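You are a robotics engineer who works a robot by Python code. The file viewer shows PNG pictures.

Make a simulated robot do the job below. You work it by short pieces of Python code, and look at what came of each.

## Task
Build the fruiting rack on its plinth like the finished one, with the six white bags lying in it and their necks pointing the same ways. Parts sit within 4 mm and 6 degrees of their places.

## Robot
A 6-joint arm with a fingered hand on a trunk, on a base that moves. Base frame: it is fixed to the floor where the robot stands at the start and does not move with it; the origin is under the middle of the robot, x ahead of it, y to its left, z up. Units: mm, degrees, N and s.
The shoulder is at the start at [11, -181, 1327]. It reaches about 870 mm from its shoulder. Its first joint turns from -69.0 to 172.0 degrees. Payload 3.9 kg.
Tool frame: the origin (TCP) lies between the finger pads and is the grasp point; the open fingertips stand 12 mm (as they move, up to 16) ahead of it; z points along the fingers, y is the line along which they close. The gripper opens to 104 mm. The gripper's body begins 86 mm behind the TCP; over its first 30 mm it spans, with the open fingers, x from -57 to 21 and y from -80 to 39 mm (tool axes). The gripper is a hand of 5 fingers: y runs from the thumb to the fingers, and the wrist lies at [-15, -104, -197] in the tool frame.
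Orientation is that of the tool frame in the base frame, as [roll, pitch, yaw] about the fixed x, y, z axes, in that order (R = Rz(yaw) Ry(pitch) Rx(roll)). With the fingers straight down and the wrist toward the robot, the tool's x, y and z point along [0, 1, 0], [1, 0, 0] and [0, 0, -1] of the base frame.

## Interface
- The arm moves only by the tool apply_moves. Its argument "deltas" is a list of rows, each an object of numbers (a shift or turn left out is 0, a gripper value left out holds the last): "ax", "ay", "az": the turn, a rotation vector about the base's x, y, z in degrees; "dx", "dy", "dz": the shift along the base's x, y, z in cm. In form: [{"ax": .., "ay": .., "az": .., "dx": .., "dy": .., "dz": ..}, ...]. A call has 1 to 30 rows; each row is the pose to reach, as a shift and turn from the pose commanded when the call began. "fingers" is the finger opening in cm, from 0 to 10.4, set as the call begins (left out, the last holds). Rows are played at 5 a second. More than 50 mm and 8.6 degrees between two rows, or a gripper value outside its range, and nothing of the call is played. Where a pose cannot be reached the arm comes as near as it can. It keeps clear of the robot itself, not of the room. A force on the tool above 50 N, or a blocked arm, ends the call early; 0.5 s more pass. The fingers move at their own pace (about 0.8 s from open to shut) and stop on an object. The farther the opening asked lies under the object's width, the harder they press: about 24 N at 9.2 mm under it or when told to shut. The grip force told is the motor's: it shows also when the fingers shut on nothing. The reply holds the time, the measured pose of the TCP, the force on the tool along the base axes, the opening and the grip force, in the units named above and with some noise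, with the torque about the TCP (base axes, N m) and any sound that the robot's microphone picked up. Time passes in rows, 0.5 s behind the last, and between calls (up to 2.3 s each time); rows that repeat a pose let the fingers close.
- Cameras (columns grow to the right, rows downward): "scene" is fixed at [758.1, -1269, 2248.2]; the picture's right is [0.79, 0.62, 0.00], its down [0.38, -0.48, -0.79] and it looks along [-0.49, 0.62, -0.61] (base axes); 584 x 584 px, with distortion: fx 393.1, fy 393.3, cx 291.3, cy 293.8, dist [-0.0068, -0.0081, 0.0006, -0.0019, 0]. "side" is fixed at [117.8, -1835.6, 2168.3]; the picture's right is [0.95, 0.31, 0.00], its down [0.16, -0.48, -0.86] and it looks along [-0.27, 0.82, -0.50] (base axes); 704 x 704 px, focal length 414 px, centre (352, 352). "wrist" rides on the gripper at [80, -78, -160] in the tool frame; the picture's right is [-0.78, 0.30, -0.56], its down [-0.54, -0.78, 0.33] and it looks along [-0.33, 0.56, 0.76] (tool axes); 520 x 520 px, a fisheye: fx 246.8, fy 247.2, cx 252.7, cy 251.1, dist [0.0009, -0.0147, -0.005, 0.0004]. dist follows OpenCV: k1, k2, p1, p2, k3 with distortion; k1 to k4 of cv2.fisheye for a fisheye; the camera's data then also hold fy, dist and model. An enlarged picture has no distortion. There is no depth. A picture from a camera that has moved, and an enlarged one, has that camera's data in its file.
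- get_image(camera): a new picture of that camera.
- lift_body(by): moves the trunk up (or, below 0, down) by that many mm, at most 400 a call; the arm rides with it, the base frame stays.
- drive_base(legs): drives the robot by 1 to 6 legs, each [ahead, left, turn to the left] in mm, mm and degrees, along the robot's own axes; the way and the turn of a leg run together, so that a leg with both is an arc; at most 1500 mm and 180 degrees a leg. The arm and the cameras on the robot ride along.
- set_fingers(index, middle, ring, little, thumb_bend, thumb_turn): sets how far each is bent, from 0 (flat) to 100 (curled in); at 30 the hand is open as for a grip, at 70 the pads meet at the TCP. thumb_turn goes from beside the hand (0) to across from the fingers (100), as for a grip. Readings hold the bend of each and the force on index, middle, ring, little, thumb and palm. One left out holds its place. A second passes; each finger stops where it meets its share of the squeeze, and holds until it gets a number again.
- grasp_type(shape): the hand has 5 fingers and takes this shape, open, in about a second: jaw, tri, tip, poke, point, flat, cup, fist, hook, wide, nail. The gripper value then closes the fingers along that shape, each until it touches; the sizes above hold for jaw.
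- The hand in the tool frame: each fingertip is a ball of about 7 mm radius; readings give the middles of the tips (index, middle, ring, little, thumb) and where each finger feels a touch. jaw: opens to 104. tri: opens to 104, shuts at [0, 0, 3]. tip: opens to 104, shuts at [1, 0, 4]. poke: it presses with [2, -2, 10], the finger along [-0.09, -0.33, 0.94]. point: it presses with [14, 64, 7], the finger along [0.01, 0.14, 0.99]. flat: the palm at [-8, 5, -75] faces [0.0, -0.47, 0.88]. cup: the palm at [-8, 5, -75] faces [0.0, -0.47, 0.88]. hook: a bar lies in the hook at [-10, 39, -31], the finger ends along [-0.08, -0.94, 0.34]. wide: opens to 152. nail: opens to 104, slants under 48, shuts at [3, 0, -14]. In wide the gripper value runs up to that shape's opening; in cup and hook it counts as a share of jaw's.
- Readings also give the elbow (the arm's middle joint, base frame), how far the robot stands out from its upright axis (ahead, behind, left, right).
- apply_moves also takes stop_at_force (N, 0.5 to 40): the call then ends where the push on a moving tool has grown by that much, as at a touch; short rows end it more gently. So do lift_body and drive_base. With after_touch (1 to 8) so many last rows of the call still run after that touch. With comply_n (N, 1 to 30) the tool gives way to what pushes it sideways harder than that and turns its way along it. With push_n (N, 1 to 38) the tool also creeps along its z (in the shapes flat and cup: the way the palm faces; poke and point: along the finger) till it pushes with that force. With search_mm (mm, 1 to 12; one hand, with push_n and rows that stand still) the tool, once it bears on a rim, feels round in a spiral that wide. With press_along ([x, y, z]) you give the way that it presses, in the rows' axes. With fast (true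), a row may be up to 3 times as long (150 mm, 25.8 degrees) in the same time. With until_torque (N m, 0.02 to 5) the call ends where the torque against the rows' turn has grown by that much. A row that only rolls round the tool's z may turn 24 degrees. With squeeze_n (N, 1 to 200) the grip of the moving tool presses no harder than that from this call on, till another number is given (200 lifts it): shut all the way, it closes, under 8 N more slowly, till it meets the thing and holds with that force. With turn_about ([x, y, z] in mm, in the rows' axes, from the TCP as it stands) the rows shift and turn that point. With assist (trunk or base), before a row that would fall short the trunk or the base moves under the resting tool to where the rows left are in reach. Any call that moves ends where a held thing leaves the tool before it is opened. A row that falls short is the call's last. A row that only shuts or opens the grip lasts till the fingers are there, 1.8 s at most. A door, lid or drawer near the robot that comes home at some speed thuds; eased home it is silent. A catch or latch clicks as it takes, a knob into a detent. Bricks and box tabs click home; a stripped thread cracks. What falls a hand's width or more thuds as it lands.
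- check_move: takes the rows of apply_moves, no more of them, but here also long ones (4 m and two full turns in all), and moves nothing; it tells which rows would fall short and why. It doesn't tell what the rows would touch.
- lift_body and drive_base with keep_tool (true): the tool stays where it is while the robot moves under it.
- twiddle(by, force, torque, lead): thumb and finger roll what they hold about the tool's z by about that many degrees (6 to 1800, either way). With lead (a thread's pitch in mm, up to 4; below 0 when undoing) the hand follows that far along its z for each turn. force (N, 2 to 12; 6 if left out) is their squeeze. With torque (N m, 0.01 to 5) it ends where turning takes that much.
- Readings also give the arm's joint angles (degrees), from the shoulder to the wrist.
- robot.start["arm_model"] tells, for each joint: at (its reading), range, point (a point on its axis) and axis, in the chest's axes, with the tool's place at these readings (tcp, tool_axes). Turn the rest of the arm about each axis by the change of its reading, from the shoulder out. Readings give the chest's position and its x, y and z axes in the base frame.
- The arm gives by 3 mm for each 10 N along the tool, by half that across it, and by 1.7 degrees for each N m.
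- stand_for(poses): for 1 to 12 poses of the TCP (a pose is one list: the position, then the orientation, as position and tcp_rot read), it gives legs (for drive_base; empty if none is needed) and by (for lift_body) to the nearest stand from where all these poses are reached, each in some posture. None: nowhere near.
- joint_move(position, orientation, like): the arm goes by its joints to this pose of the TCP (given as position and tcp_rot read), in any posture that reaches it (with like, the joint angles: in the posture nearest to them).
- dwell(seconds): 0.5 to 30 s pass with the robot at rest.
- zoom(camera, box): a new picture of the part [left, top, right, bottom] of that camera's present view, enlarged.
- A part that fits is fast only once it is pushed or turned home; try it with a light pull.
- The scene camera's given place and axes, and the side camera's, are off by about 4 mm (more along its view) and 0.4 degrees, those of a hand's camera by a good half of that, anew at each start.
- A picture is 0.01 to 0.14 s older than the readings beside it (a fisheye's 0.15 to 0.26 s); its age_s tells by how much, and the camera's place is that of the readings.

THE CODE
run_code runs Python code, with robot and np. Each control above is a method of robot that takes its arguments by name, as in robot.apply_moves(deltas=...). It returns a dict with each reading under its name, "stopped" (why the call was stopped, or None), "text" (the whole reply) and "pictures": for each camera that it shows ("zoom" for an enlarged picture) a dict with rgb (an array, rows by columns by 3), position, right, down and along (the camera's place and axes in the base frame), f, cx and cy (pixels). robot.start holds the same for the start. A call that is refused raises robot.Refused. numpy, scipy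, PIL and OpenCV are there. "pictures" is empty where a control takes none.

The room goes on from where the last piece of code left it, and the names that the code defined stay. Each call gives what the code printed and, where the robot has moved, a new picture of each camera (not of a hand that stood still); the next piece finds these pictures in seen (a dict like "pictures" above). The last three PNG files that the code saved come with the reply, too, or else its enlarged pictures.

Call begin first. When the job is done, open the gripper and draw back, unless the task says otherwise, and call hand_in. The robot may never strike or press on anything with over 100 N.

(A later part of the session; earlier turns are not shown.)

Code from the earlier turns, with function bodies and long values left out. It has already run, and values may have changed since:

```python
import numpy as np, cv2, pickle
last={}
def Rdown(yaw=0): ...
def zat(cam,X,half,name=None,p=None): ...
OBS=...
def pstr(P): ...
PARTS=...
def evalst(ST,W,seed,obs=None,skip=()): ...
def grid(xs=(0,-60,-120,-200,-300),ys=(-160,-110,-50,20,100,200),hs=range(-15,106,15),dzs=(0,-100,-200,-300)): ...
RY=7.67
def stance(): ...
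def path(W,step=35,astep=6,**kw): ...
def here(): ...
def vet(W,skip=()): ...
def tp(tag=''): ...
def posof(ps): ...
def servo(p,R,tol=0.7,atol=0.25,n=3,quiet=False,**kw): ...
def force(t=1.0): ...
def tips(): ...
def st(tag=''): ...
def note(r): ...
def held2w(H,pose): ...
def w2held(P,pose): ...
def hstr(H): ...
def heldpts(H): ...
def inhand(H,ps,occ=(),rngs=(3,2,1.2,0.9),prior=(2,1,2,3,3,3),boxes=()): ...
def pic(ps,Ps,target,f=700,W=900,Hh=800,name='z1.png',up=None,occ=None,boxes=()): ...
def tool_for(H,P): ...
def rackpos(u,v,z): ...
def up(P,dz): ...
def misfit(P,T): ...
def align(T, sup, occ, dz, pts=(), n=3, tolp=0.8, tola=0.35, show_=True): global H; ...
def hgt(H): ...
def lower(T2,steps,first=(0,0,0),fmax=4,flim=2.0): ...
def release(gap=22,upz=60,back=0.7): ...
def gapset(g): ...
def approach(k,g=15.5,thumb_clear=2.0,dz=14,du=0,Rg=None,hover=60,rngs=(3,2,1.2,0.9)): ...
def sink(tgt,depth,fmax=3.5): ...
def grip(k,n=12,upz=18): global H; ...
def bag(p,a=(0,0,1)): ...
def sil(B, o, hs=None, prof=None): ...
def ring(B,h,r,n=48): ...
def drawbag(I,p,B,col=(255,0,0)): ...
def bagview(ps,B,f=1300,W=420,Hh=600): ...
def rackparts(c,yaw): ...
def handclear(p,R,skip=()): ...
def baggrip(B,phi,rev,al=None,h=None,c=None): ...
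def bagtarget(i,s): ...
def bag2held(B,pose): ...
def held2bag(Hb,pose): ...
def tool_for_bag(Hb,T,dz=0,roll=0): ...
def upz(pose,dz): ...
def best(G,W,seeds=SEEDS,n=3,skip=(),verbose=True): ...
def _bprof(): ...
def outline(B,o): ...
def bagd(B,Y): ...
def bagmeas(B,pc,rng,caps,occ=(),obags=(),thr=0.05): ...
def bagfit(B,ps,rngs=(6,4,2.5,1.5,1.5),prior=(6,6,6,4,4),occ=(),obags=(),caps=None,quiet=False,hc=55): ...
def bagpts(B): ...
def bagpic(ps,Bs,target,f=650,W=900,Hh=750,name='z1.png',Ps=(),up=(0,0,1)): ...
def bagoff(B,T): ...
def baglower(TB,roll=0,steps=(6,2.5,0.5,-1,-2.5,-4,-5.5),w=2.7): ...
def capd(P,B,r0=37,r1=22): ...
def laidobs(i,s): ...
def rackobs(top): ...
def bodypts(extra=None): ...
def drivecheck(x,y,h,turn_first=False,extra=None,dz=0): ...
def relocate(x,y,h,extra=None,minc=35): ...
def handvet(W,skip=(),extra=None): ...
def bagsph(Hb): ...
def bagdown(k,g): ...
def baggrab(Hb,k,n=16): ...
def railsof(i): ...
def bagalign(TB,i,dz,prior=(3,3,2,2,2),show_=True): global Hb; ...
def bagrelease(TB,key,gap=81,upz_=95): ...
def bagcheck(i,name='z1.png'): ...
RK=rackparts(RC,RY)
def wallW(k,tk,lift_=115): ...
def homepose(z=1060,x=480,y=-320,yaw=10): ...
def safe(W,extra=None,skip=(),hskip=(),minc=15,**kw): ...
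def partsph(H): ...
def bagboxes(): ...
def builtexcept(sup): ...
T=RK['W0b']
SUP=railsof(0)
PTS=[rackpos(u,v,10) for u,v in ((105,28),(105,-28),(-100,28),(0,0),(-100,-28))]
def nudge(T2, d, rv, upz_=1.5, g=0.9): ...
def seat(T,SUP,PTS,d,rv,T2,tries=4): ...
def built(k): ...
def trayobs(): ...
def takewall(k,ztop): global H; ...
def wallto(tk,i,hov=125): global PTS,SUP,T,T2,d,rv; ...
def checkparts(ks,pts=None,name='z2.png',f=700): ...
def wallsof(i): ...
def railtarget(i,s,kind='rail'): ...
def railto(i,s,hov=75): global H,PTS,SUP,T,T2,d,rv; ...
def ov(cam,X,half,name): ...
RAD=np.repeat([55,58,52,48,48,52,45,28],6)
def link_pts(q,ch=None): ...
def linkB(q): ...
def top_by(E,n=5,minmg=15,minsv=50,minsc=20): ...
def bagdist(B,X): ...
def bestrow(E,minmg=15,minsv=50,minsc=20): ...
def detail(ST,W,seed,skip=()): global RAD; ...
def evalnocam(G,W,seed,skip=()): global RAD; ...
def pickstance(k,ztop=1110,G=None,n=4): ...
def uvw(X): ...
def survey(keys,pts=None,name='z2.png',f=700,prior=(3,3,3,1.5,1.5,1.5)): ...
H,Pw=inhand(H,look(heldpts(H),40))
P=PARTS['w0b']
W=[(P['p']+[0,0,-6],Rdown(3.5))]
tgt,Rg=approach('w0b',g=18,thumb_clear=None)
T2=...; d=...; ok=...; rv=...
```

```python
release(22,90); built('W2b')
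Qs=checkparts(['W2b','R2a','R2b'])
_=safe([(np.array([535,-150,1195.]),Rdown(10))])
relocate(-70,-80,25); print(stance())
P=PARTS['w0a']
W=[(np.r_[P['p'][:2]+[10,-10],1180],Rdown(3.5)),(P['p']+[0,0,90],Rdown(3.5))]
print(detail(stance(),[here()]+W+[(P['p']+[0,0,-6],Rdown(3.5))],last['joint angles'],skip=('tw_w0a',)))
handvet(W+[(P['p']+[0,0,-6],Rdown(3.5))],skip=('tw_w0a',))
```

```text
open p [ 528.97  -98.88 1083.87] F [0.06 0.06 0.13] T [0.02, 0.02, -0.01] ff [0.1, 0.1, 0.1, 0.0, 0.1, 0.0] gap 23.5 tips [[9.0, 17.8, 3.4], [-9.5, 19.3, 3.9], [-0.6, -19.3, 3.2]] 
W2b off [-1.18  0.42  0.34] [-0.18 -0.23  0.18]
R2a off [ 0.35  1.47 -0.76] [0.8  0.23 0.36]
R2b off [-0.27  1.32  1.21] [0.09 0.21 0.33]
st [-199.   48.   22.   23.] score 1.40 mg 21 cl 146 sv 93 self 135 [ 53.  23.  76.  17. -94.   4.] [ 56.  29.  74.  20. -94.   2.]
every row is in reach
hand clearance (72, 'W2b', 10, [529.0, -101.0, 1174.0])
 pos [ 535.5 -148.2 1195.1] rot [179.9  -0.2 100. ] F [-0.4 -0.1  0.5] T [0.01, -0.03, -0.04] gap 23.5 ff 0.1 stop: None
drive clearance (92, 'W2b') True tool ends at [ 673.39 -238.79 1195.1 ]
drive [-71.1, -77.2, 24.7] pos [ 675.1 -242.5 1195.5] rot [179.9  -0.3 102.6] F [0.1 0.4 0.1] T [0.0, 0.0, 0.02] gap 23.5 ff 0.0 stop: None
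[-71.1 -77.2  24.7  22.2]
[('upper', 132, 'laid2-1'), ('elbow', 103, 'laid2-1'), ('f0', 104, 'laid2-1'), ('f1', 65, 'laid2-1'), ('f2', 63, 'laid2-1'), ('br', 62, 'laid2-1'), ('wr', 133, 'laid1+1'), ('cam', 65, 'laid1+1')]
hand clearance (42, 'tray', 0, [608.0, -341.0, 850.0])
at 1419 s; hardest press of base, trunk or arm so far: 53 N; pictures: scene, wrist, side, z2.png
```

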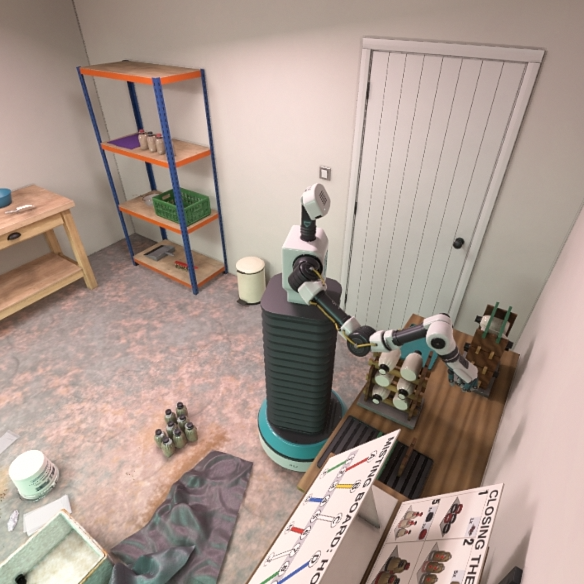

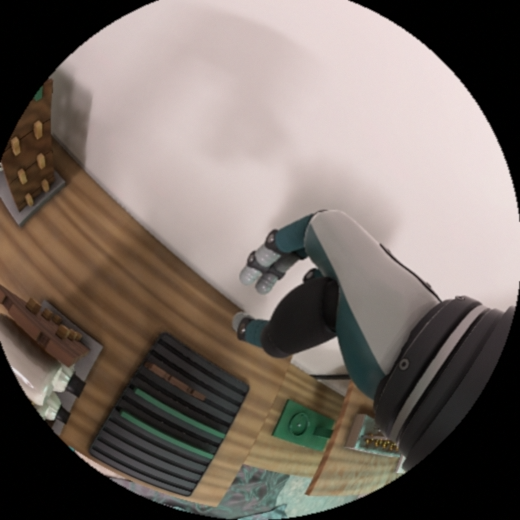

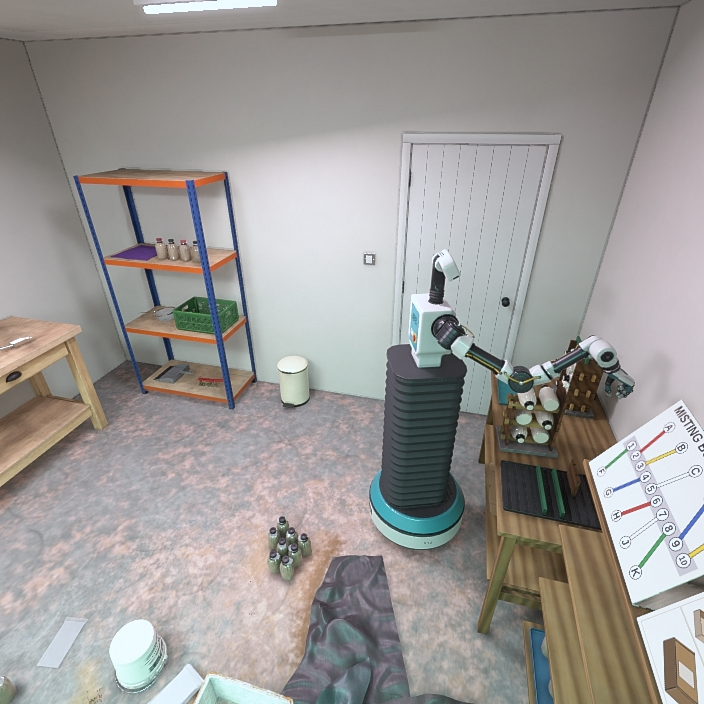

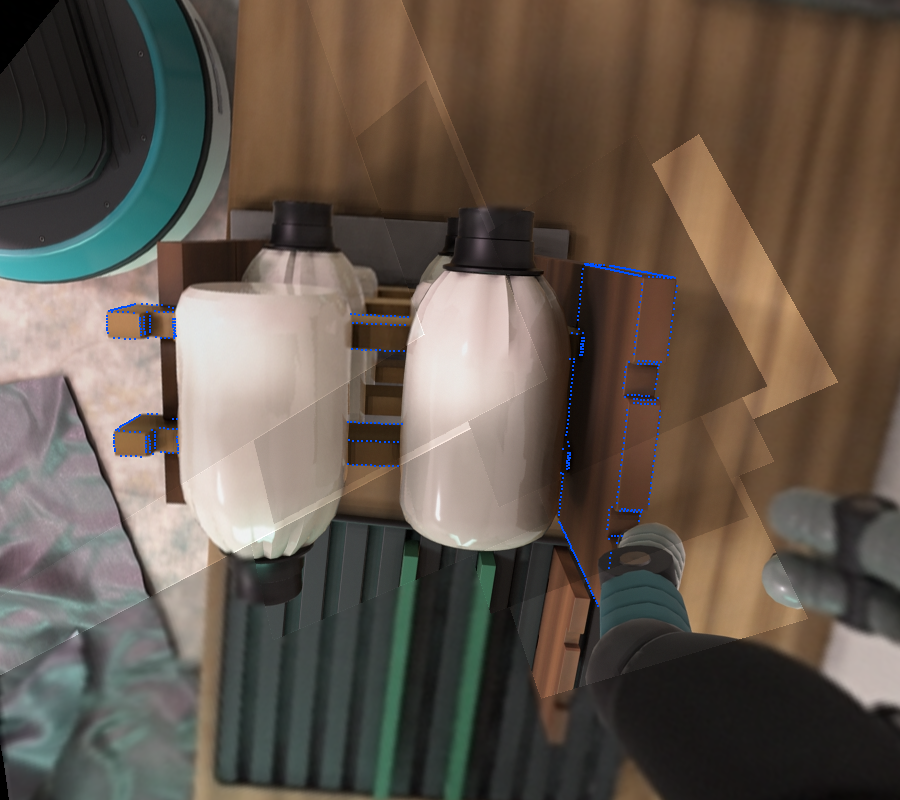

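```python
_=safe(W,step=25)
q=np.array(last['joint angles']); L,_r,_n=link_pts(q)
print(min((float((OBS[o](L)-RAD).min()),o) for o in OBS))
tgt,Rg=approach('w0a',g=18,thumb_clear=None)
pa=zat('scene',np.array([430,-260,1000.]),55,'z2.png')
```

```text
st [-71. -77.  25.  22.] score 1.34 mg 20 cl 73 sv 67 self 125 [ 57.  29.  72.  20. -93.   1.] [ 16.  39.  80.  28. -63.  17.]
every row is in reach
hand clearance (76, 'W2b', 6, [608.0, -341.0, 946.0])
 pos [ 609.2 -341.   946.1] rot [179.8  -0.1  93.3] F [-0.1  0.1  0.7] T [0.0, 0.04, -0.02] gap 23.5 ff 0.0 stop: None
(68.89963214184452, 'W2b')
 pos [ 605.9 -339.4  880. ] rot [-179.7    0.1   93.1] F [-1.2 -1.1 -0.1] T [-0.02, 0.01, -0.01] gap 23.5 ff 0.0 stop: None
real gap 18.4 [[10.1, 16.8, 4.1], [-9.2, 15.4, 4.0], [-0.2, -17.0, 2.7]]
fit n 100 inl 0.83 med 0.05 x [ 0.43  0.23 -0.47  0.05 -0.08 -0.  ] sd [0.13 0.21 0.47 0.22 0.12 0.15] 
    wall p=[ 607.55 -340.35  855.34] yaw 93.39 pitch 0.05 roll -0.27
servo 3 at [ 607.77 -339.25  869.85] err [ 0.58 -1.06 -0.51] [-0.35 -0.28  0.2 ] F [0.3, -0.8, -0.6]
at 1430 s; hardest press of base, trunk or arm so far: 53 N; pictures: scene, wrist, side, z1.png, z2.png
```

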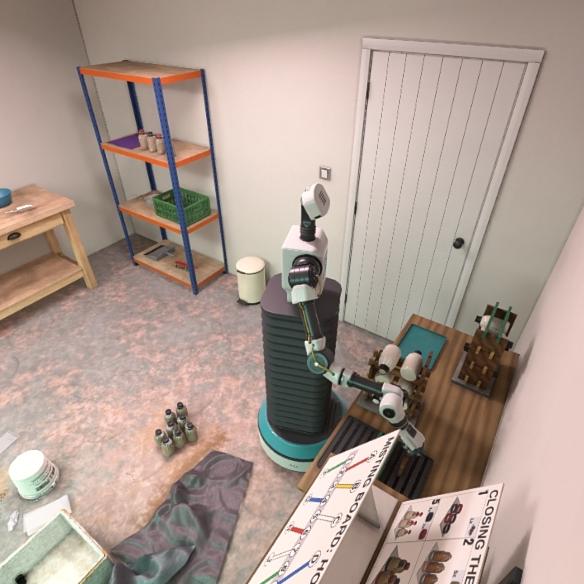

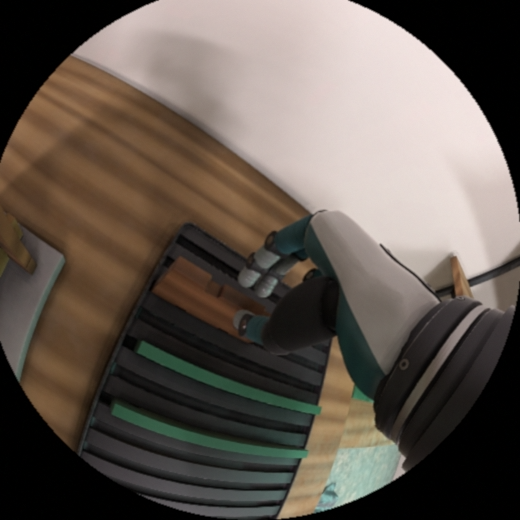

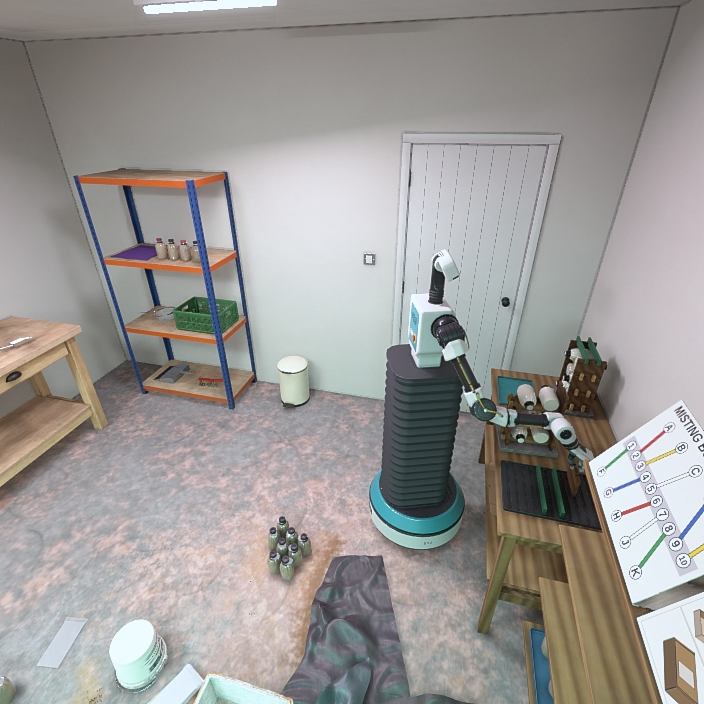

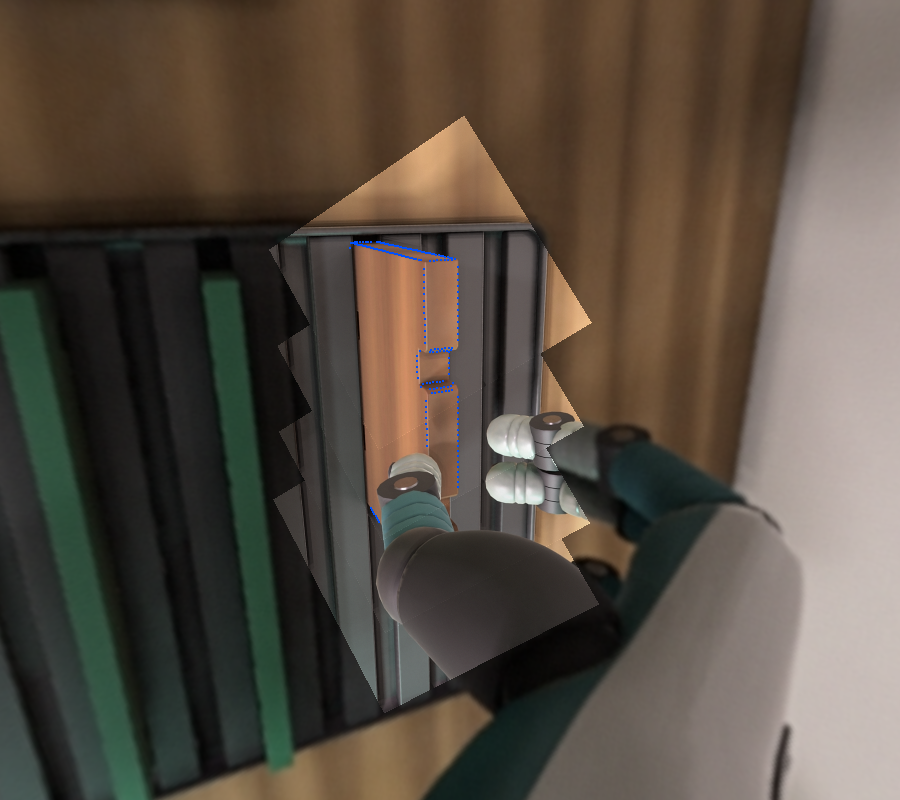

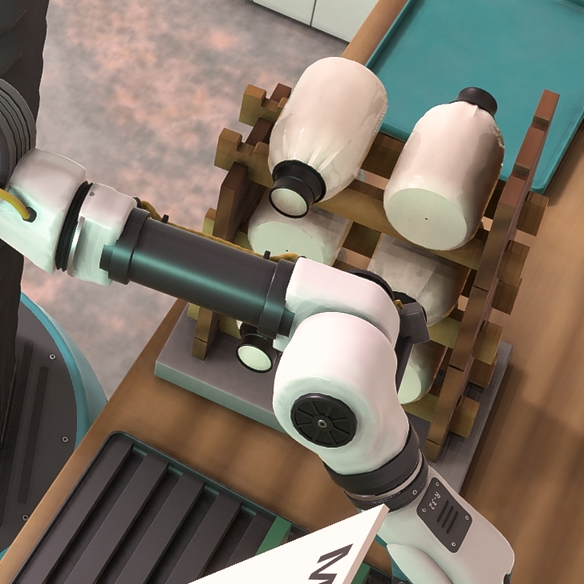

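```python
assert sink(tgt,6.5)
takewall('w0a',1205)
relocate(-395,110,18,extra=partsph(H)); print(stance())
wallto('W2a',2)
```

```text
sink [-0.12 -0.83  5.3 ] F [ 0.17 -0.03 -0.38] [0.1, 0.0, 0.0, 0.0, 0.1, 0.0] 
sink [ 0.36 -0.15 -2.1 ] F [ 0.25 -0.14 -0.08] [0.0, 0.0, 0.1, 0.1, 0.1, 0.1] 
sink [-0.43  0.37 -5.61] F [0.37 0.27 0.02] [0.0, 0.0, 0.0, 0.1, 0.0, 0.1] 
shut p [ 607.96 -339.97  849.48] F [ 0.01 -0.12  0.18] T [0.0, -0.01, 0.0] ff [7.5, 5.6, 0.0, 0.1, 13.1, 0.1] gap 7.9 tips [[7.9, 11.1, 3.3], [-9.1, 11.5, 3.1], [-0.5, -10.1, 2.5]] 
touch ['touch: [[7.6, 6.1, 4.0], [-8.4, 5.5, 3.1], -, -, [0.0, -6.2, 3.1]]']
 p [ 608.98 -340.83  852.05] F [-0.06 -0.04 -1.19] T [0.02, -0.01, 0.04] ff [7.6, 5.5, 0.0, 0.0, 13.2, 0.0] gap 7.9 tips [[7.9, 11.1, 3.3], [-9.1, 11.5, 3.1], [-0.5, -10.1, 2.5]] 
 p [ 607.99 -340.54  867.79] F [ 0.26 -0.03 -0.85] T [-0.03, 0.0, -0.01] ff [6.8, 6.1, 0.1, 0.0, 12.8, 0.0] gap 8.0 tips [[7.9, 11.1, 3.3], [-9.1, 11.5, 3.1], [-0.9, -11.2, 3.0]] 
 p [ 606.95 -339.16 1205.47] F [ 0.3   0.09 -0.59] T [0.02, -0.01, -0.04] ff [6.7, 5.8, 0.0, 0.0, 12.7, 0.0] gap 7.8 tips [[7.7, 9.8, 4.3], [-9.1, 11.5, 3.1], [-0.9, -11.2, 3.0]] 
fit n 229 inl 0.92 med 0.08 x [-0.95 -0.01 -0.79  1.64  0.31  1.59] sd [0.11 0.21 0.4  0.1  0.09 0.08] 
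    wall p=[ 608.19 -340.53 1210.28] yaw 94.88 pitch 0.33 roll 1.40
    held p=[-1.33  1.22 -4.82] rot(u,v,w)=[1.18 0.66 1.71]
drive clearance (68, 'laid2-1') True tool ends at [ 247.61 -230.1  1205.4 ]
drive [-393.9, 104.3, 17.9] pos [ 247.3 -234.1 1204. ] rot [-179.8   -0.3   86.5] F [ 0.1 -0.2 -1.4] T [0.01, -0.04, -0.04] gap 7.8 ff 14.1 stop: None
[-393.9  104.3   17.9   23.3]
st [-394.  104.   18.   23.] score 1.08 mg 16 cl 269 sv 65 self 149 [ 38.  50.  95.  38. -97.  20.] [ 59.  26.  73.  18. -94.   2.]
every row is in reach
hand clearance (60, 'laid2-1', 'held', [330.0, -124.0, 1212.0])
 pos [ 328.5 -123.  1216.1] rot [178.8  -0.8  96.1] F [ 1.  -0.6 -1.8] T [0.01, 0.01, 0.07] gap 7.8 ff 14.4 stop: None
servo 1 at [ 330.28 -122.76 1194.76] err [-0.45 -1.23  2.11] [-0.15 -0.03 -0.12] F [-1.0, 0.0, -1.4]
fit n 228 inl 0.94 med 0.06 x [ 0.05  0.8   0.79 -0.34 -0.   -0.12] sd [0.1  0.19 0.36 0.08 0.08 0.08] 
    wall p=[ 330.67 -124.06 1200.47] yaw 97.67 pitch -0.15 roll -0.32
    held p=[-1.3   0.44 -5.62] rot(u,v,w)=[0.84 0.65 1.6 ]
servo 1 at [ 329.48 -124.51 1186.29] err [ 1.12  0.58 -0.21] [ 0.   -0.13  0.01] F [0.6, 0.3, -0.5]
0 held p=[-1.04  0.09 -5.57] rot(u,v,w)=[0.56 0.98 1.47] | support moved [-0.69 -0.65 -0.01] | off (along,across,up) [ 0.16 -1.15 33.81] rot [-0.15  0.4  -0.31]
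1 held p=[-1.03  0.05 -5.56] rot(u,v,w)=[0.53 0.99 1.44] | support moved [-0.11 -1.49 -0.28] | off (along,across,up) [-0.5   0.56 20.26] rot [-0.18  0.49 -0.29]
at 1464 s; hardest press of base, trunk or arm so far: 53 N; pictures: scene, wrist, side, z2.png, z1.png
```

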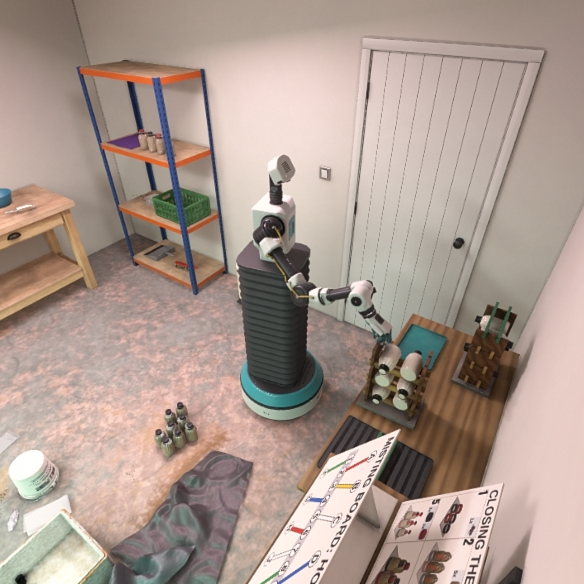

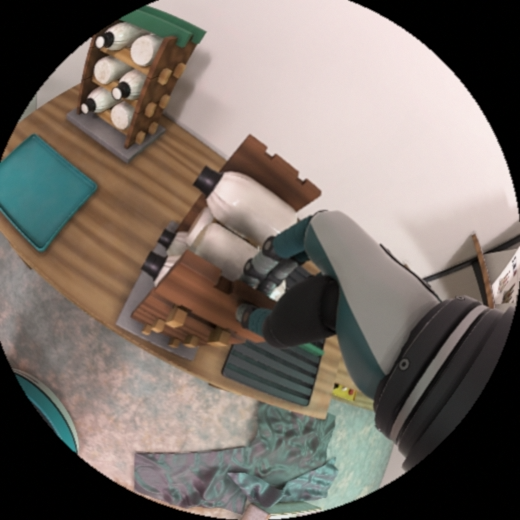

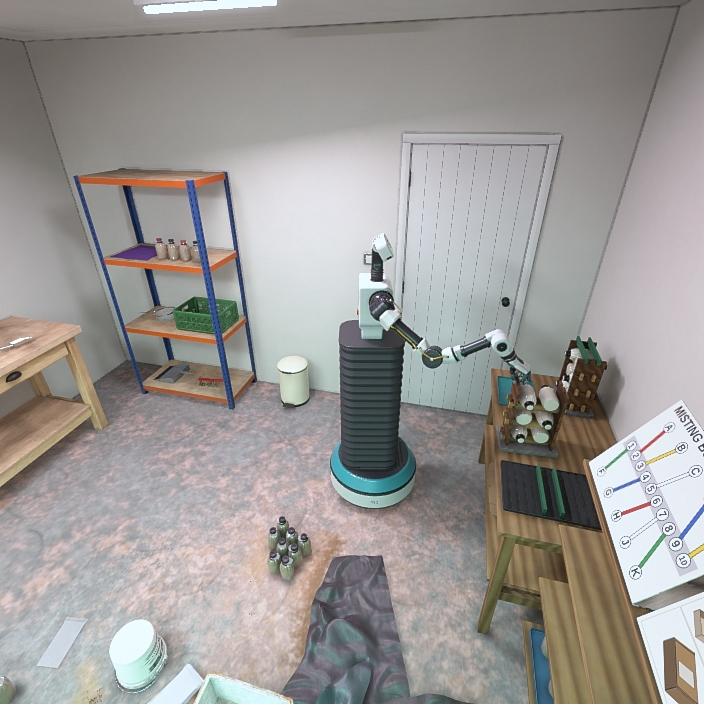

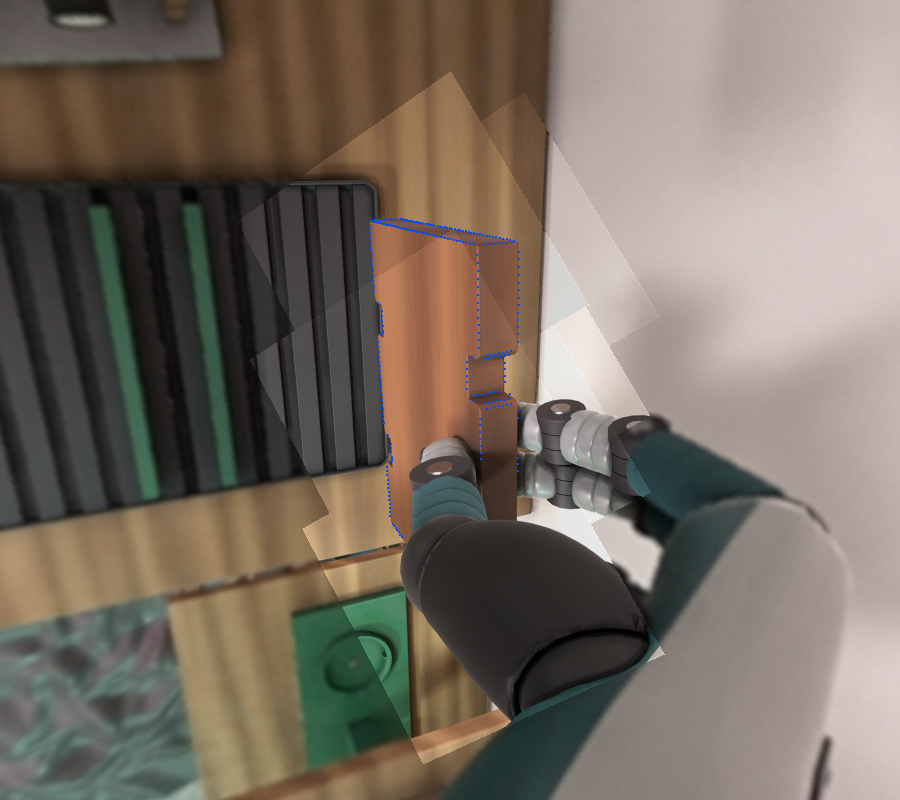

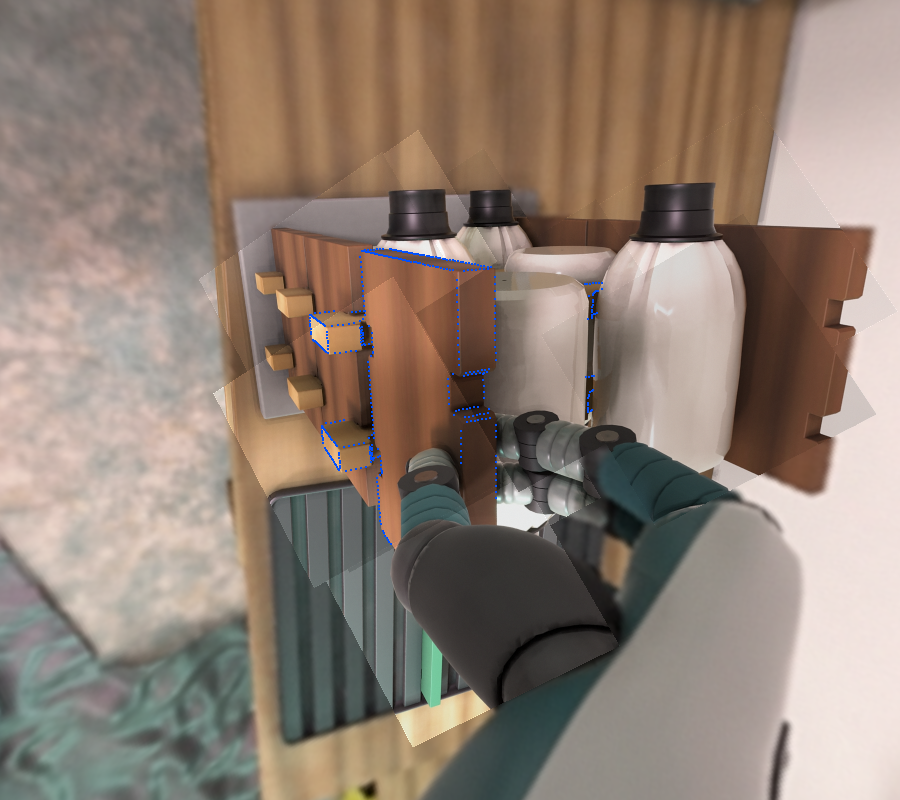

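```python
ok,d,rv,T2=seat(T,SUP,PTS,d,rv,T2)
if ok:
    release(22,90); built('W2a')
    Qs=checkparts(['W2a','W2b','R2a','R2b'])
```

```text
off [ 0.75  0.18 16.51] F [-0.02 -0.38 -0.84] T [-0.01, -0.01, 0.0] [6.2, 5.7, 12.0] 
off [ 0.94 -0.47 12.51] F [ 0.04  0.04 -0.86] T [-0.01, 0.0, 0.0] [6.4, 6.1, 12.6] 
off [1.87 1.25 8.49] F [-0.01 -0.02 -1.06] T [0.01, 0.01, 0.04] [6.5, 5.6, 12.1] 
off [1.79 0.01 5.12] F [ 0.06 -0.01 -0.96] T [-0.01, -0.02, -0.03] [6.3, 5.6, 12.2] 
off [1.41 0.14 3.39] F [-0.02 -0.46 -0.9 ] T [-0.01, 0.0, 0.04] [6.4, 5.7, 12.3] 
off [-0.04  0.36  1.23] F [ 0.13  0.   -0.68] T [-0.02, -0.02, 0.01] [6.5, 5.8, 12.4] 
off [1.24 0.56 0.27] F [-0.02  0.11 -0.83] T [-0.03, 0.03, 0.01] [6.4, 5.9, 12.5] 
off [ 1.17  0.93 -0.14] F [0.21 0.18 1.87] T [0.01, -0.06, 0.02] [6.9, 6.3, 12.9] 
0 held p=[-1.32 -0.29 -5.97] rot(u,v,w)=[-0.02  0.43  2.  ] | support moved [-0.2  -0.89  0.  ] | off (along,across,up) [ 0.28 -0.08 -0.05] rot [-0.78 -0.12  0.33]
SEATED
open p [ 330.68 -124.76 1083.68] F [0.   0.08 0.55] T [0.03, 0.01, 0.0] ff [0.0, 0.1, 0.0, 0.0, 0.0, 0.1] gap 23.2 tips [[9.5, 17.7, 3.8], [-9.1, 17.9, 3.2], [0.6, -19.2, 2.3]] 
W2a off [ 0.09  0.97 -1.14] [-0.13  0.32  0.29]
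W2b off [0.45 1.89 0.32] [ 0.96  0.18 -0.35]
R2a off [1.07 0.07 0.44] [-0.4  -0.14  0.05]
R2b off [ 0.88 -0.06 -1.57] [ 0.12 -0.62  0.06]
at 1483 s; hardest press of base, trunk or arm so far: 53 N; pictures: scene, wrist, side, z1.png, z2.png
```

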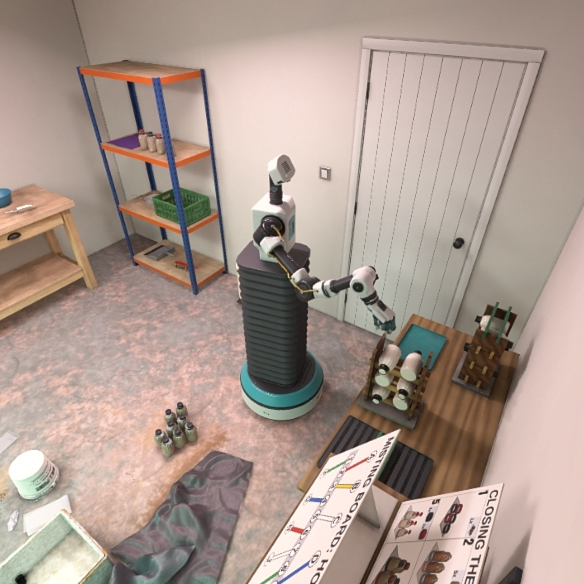

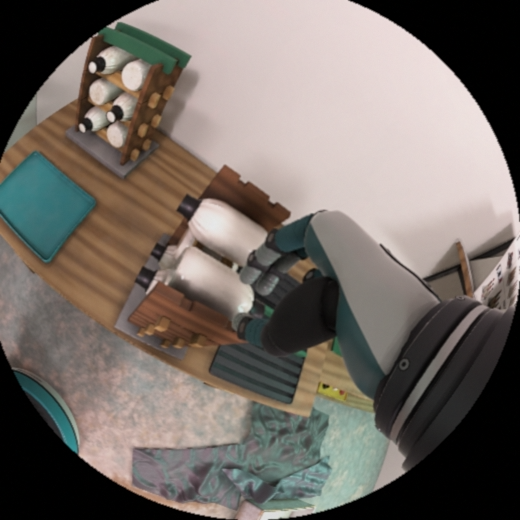

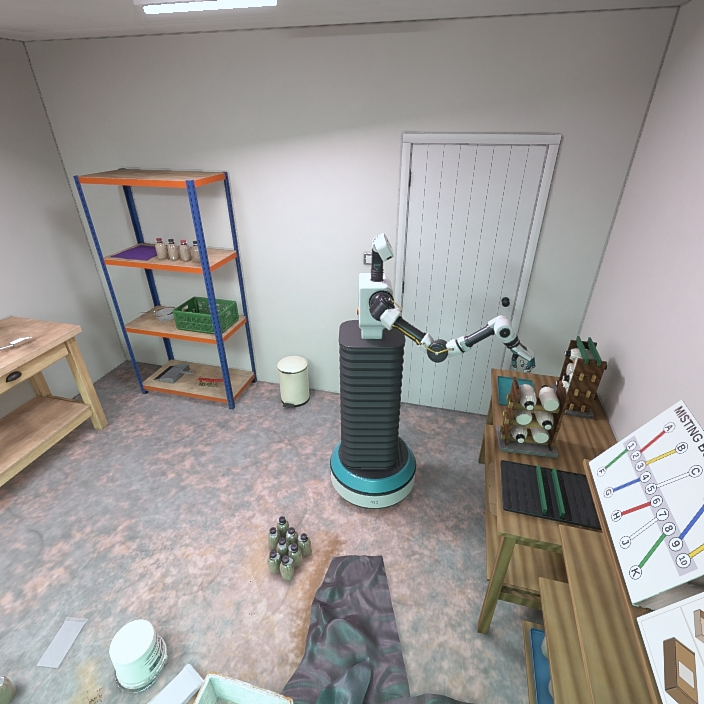

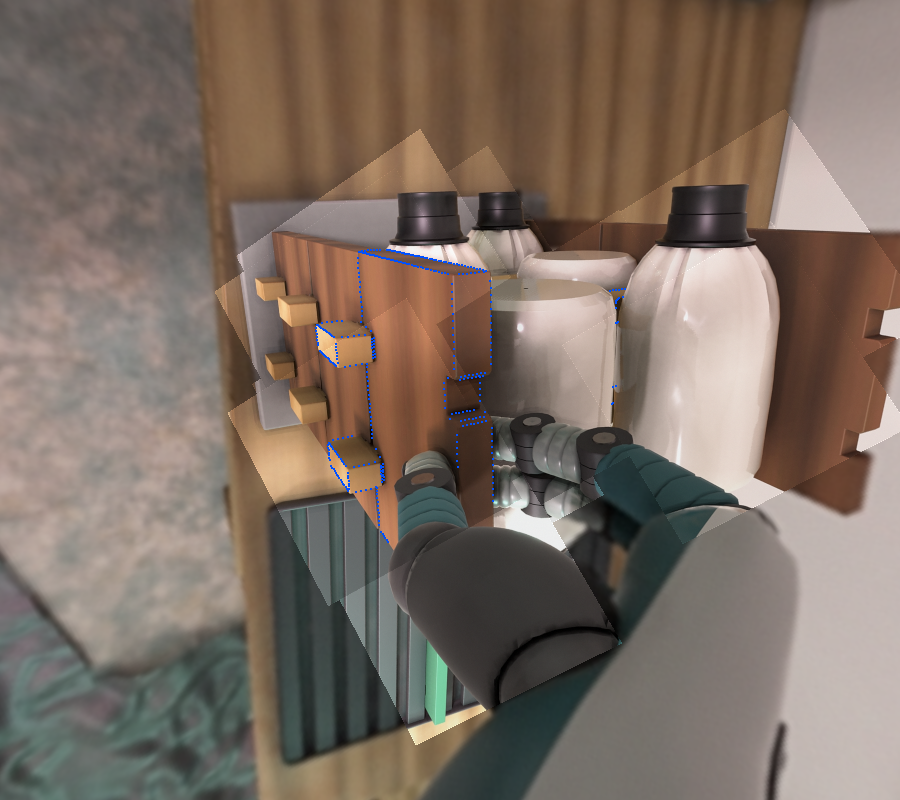

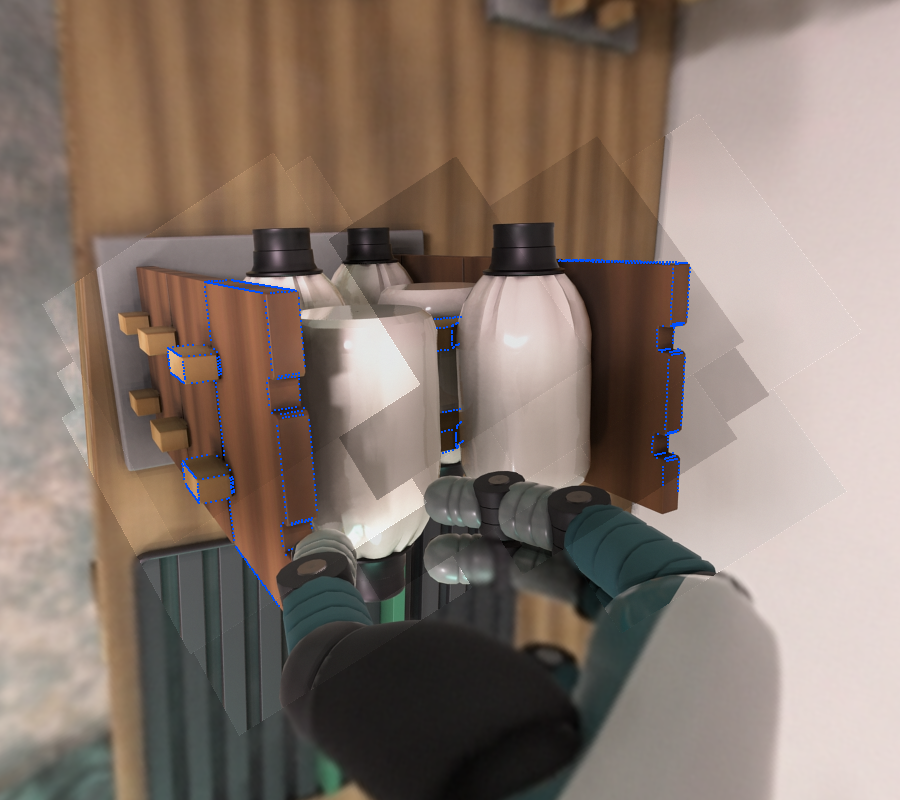

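```python
print(PARTS['W2a']['p'],RK['W2a']['p'], [k for k in PARTS if k not in RK])
trayobs(); print(list(OBS))
R_=Rdown(3.5)
for k in ('g2','g1'):
    x=PARTS[k]['p']
    W=[(np.r_[x[:2],1185],R_),(x+[0,0,-6],R_)]
    E=evalst(grid(xs=(-20,-60,-120,-180,-240),ys=(-130,-90,-40,20,80),hs=range(-20,31,5),dzs=(22,)),W,[20,25,0,90,20,-70,0],skip=('tray',)); print(k); top_by(E,4,minmg=15,minsv=50,minsc=35)
for s in (-1,1):
    Tt=railtarget(3,s,'tie'); print(pstr(Tt)); pl=(Tt['p']+[0,0,-6],Rdown(RY+90))
    E=evalst(grid(xs=(-60,-90,-120,-150,-180),ys=range(-140,60,30),hs=range(15,51,3),dzs=(22,)),[upz(pl,85),pl],[18,46,0,109,81,-93,-44]); print('tie',s); top_by(E,4,minmg=14,minsv=52,minsc=35)
```

```text
[ 331.09 -125.25 1091.7 ] [ 331.09 -125.25 1091.7 ] ['sillL', 'sillR', 'plinth', 'g2', 'g1']
['table', 'model', 'wall', 'shelf', 'tray', 'rack', 'teal', 'laid0-1', 'laid0+1', 'W0b', 'W0a', 'R1a', 'R1b', 'laid1-1', 'laid1+1', 'W1b', 'W1a', 'R2a', 'R2b', 'laid2-1', 'laid2+1', 'W2b', 'W2a']
g2
   [-60. -40.  15.  22.] mg 28 cl 105 sv 50 self 89 [ 20.  30.  52.  36. -40. -11.]
   [-20. -40.  10.  22.] mg 23 cl 105 sv 55 self 69 [ 15.  27.  61.  32. -43.  -9.]
   [-60. -90.  15.  22.] mg 19 cl 105 sv 63 self 63 [ 17.  25.  59.  26. -42.  -3.]
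   [-60. -40.  10.  22.] mg 19 cl 103 sv 55 self 76 [ 28.  25.  45.  33. -40. -17.]
g1
   [-60.  20.   5.  22.] mg 25 cl 104 sv 59 self 83 [ 21.  29.  53.  41. -43. -23.]
   [-20.  20.   0.  22.] mg 21 cl 104 sv 63 self 64 [ 17.  26.  62.  38. -46. -22.]
   [-120.  -90.   15.   22.] mg 21 cl 102 sv 58 self 65 [ 16.  26.  60.  27. -42.  -2.]
   [-120.  -40.   10.   22.] mg 19 cl 103 sv 57 self 76 [ 26.  25.  46.  34. -40. -17.]
tie p=[ 433.94 -139.65 1109.7 ] yaw -172.33 pitch 0.00 roll 0.00
tie -1
   [-150. -110.   39.   22.] mg 19 cl 138 sv 54 self 170 [ 18.  62. 103.  93. -86. -41.]
   [-60. -50.  27.  22.] mg 18 cl 138 sv 53 self 166 [ 15.  59. 118.  94. -89. -38.]
   [-120. -110.   36.   22.] mg 17 cl 138 sv 58 self 166 [ 18.  58. 109.  90. -89. -37.]
   [-120.  -20.   30.   22.] mg 16 cl 138 sv 55 self 171 [ 18.  62. 104.  97. -90. -48.]
tie p=[ 426.46  -84.15 1109.7 ] yaw -172.33 pitch 0.00 roll 0.00
tie 1
   [-90. -80.  36.  22.] mg 20 cl 135 sv 53 self 164 [ 15.  57. 118.  88. -87. -30.]
   [-180. -110.   45.   22.] mg 20 cl 135 sv 55 self 170 [ 19.  62. 100.  90. -85. -39.]
   [-150.  -20.   36.   22.] mg 18 cl 135 sv 53 self 171 [ 18.  63. 103.  95. -87. -44.]
   [-90. -50.  33.  22.] mg 18 cl 132 sv 56 self 164 [ 16.  57. 117.  89. -89. -34.]
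at 1483 s; hardest press of base, trunk or arm so far: 53 N; pictures: none, as the robot has not moved
```

```python
_=safe([(np.array([310,-150,1190.]),Rdown(8))])
relocate(-55,-60,14); print(stance())
P=PARTS['g2']
W=[(np.r_[P['p'][:2],1150],Rdown(3.5)),(P['p']+[0,0,90],Rdown(3.5))]
print(detail(stance(),[here()]+W+[(P['p']+[0,0,-6],Rdown(3.5))],last['joint angles'],skip=('tray',)))
_=safe(W,step=30)
tgt,Rg=approach('g2',g=18,thumb_clear=None)
```

```text
st [-394.  104.   18.   23.] score 1.31 mg 20 cl 194 sv 94 self 142 [ 54.  26.  73.  19. -91.   3.] [ 53.  31.  79.  24. -95.   2.]
every row is in reach
hand clearance (71, 'W2a', 10, [330.0, -125.0, 1172.0])
 pos [ 308.5 -150.3 1192.1] rot [179.7  -0.2  97.8] F [0.4 0.2 0.3] T [-0.02, -0.06, -0.01] gap 23.2 ff 0.1 stop: None
drive clearance (89, 'W2a') True tool ends at [ 628.46 -361.68 1192.1 ]
drive [-61.2, -54.4, 14.0] pos [ 625.5 -363.  1191.9] rot [179.8  -0.1  93.7] F [ 0.6 -1.   0.3] T [-0.01, 0.01, -0.01] gap 23.2 ff 0.0 stop: None
[-61.2 -54.4  14.   22.5]
[('upper', 138, 'W2a'), ('elbow', 98, 'W2a'), ('f0', 139, 'W2a'), ('f1', 111, 'laid2-1'), ('f2', 111, 'laid2-1'), ('br', 105, 'laid2-1'), ('wr', 136, 'table'), ('cam', 110, 'laid1+1')]
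st [-61. -54.  14.  22.] score 1.25 mg 20 cl 98 sv 63 self 109 [ 53.  31.  78.  24. -95.   1.] [ 14.  35.  75.  32. -55.   3.]
every row is in reach
hand clearance (78, 'tray', 0, [547.0, -411.0, 886.0])
 pos [ 547.5 -412.1  883.9] rot [-179.7    0.1   93.3] F [ 0.1  0.  -0.5] T [0.01, 0.03, -0.01] gap 23.2 ff 0.1 stop: None
 pos [ 545.8 -409.   821.3] rot [179.9  -0.1  93.9] F [-0.4 -0.6 -0.6] T [0.03, 0.0, -0.01] gap 23.2 ff 0.1 stop: None
real gap 18.7 [[9.2, 16.3, 4.3], [-9.2, 16.2, 3.5], [-0.1, -16.5, 4.1]]
fit n 110 inl 1.00 med 0.02 x [-1.18  0.06 -0.24  0.01  0.06 -0.08] sd [0.25 0.18 0.44 0.28 0.25 0.1 ] 
    tie p=[ 546.95 -412.39  795.92] yaw 93.43 pitch 0.04 roll -0.05
servo 3 at [ 546.55 -412.13  809.63] err [ 0.55 -0.25  0.3 ] [0.02 0.21 0.16] F [-0.6, -0.3, 0.0]
at 1498 s; hardest press of base, trunk or arm so far: 53 N; pictures: scene, wrist, side, z1.png
```

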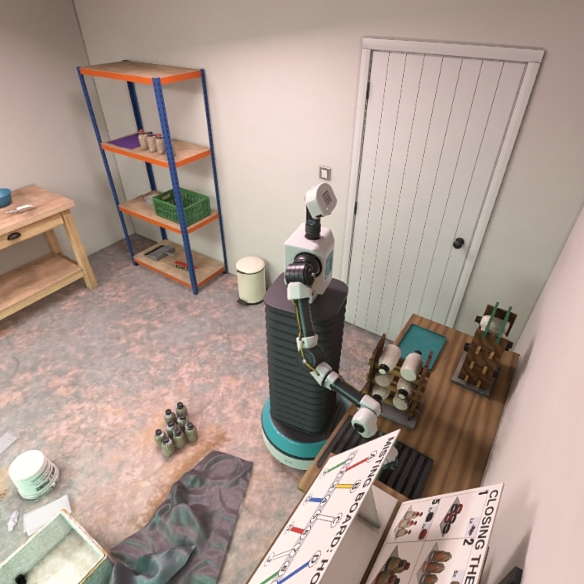

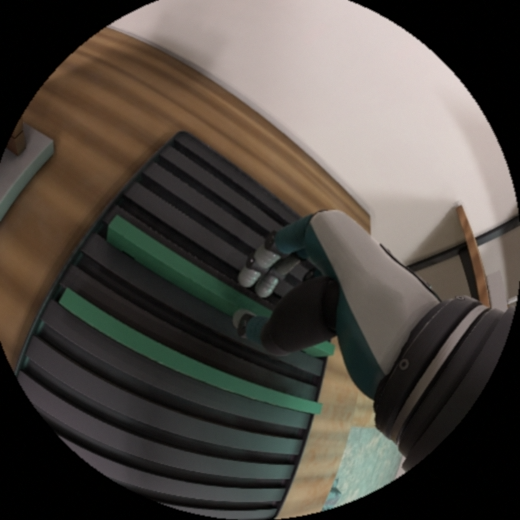

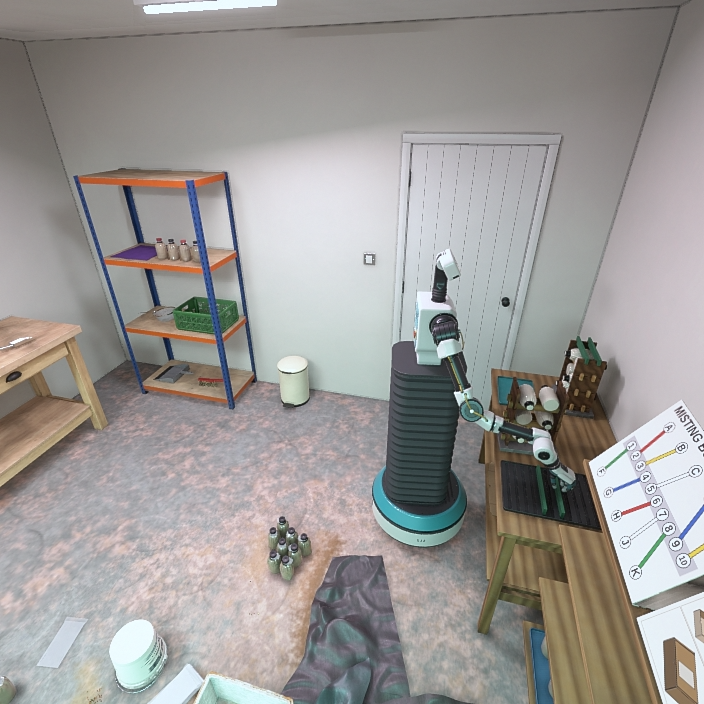

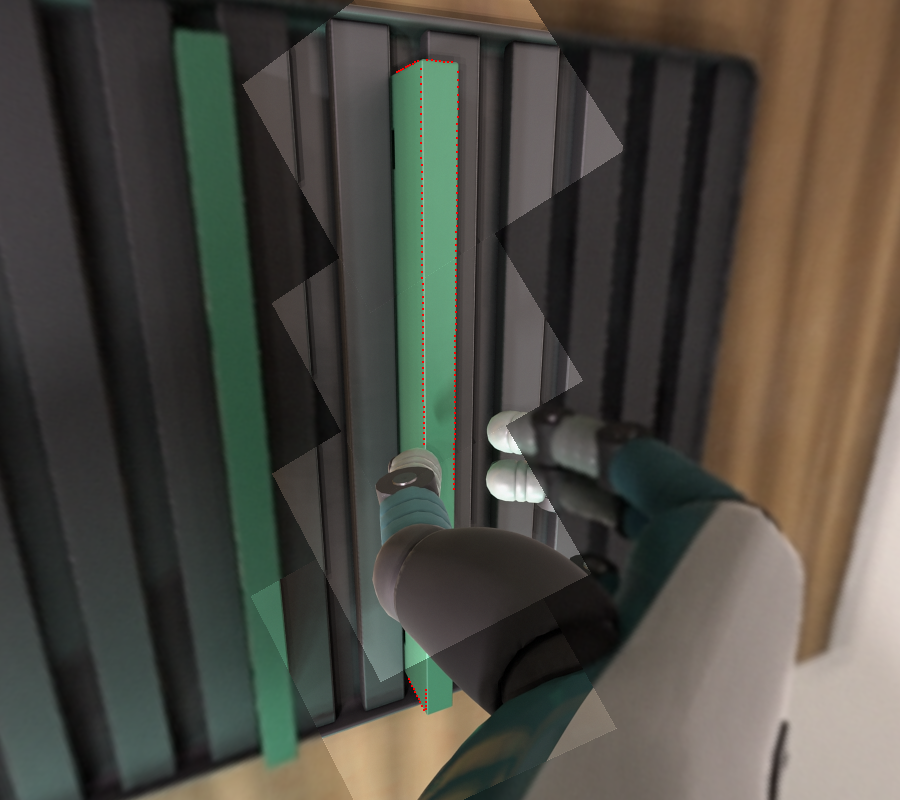

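```python
import inspect
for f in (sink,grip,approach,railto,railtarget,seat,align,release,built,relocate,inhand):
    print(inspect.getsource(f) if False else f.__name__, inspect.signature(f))
print(here()[0], tgt)
a=sink(tgt,6.5); print('sink',a)
if a:
    b=grip('g2',13); print('grip',b)
    if b:
        path([upz(here(),30)],step=8,stop_at_force=4)
        print(here()[0], last['text'][:400])
```

```text
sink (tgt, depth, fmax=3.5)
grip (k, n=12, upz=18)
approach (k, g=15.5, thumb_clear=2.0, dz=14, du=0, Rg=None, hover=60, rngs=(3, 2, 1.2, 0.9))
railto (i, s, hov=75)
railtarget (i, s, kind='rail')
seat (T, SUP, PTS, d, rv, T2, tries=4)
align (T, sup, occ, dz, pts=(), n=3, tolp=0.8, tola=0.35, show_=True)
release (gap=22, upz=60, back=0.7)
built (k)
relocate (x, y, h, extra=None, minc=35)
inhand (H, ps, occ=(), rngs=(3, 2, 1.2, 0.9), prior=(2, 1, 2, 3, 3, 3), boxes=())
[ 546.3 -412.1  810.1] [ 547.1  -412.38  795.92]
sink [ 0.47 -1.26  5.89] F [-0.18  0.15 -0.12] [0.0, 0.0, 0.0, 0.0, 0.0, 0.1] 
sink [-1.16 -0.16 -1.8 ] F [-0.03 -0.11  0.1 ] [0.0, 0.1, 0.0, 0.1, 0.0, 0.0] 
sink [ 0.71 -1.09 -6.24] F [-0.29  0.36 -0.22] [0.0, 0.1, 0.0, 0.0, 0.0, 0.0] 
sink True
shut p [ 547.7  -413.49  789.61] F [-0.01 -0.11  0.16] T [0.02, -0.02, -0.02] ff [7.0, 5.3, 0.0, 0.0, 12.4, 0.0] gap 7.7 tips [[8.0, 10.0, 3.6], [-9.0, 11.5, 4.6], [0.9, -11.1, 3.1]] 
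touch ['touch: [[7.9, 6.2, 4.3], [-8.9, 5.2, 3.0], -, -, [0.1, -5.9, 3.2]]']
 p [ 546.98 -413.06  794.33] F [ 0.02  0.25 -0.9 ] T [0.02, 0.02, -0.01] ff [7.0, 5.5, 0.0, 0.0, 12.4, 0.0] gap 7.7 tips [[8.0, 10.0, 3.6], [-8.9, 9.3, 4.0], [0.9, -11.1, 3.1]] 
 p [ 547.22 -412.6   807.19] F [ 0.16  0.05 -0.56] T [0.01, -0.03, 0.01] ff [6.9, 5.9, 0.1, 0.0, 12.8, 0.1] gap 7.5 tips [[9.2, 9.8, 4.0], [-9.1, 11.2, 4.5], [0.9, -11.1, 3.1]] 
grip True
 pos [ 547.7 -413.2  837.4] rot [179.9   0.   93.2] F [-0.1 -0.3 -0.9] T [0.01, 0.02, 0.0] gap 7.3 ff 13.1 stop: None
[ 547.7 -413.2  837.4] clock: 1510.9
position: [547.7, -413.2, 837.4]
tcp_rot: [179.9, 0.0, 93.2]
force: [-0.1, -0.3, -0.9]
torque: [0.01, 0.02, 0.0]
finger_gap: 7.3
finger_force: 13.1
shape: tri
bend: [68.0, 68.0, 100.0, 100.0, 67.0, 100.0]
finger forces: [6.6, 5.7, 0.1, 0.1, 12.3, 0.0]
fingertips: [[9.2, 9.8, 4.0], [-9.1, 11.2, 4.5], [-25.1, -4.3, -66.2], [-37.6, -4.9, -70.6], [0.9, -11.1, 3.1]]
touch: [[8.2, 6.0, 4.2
at 1511 s; hardest press of base, trunk or arm so far: 53 N; pictures: scene, wrist, side
```

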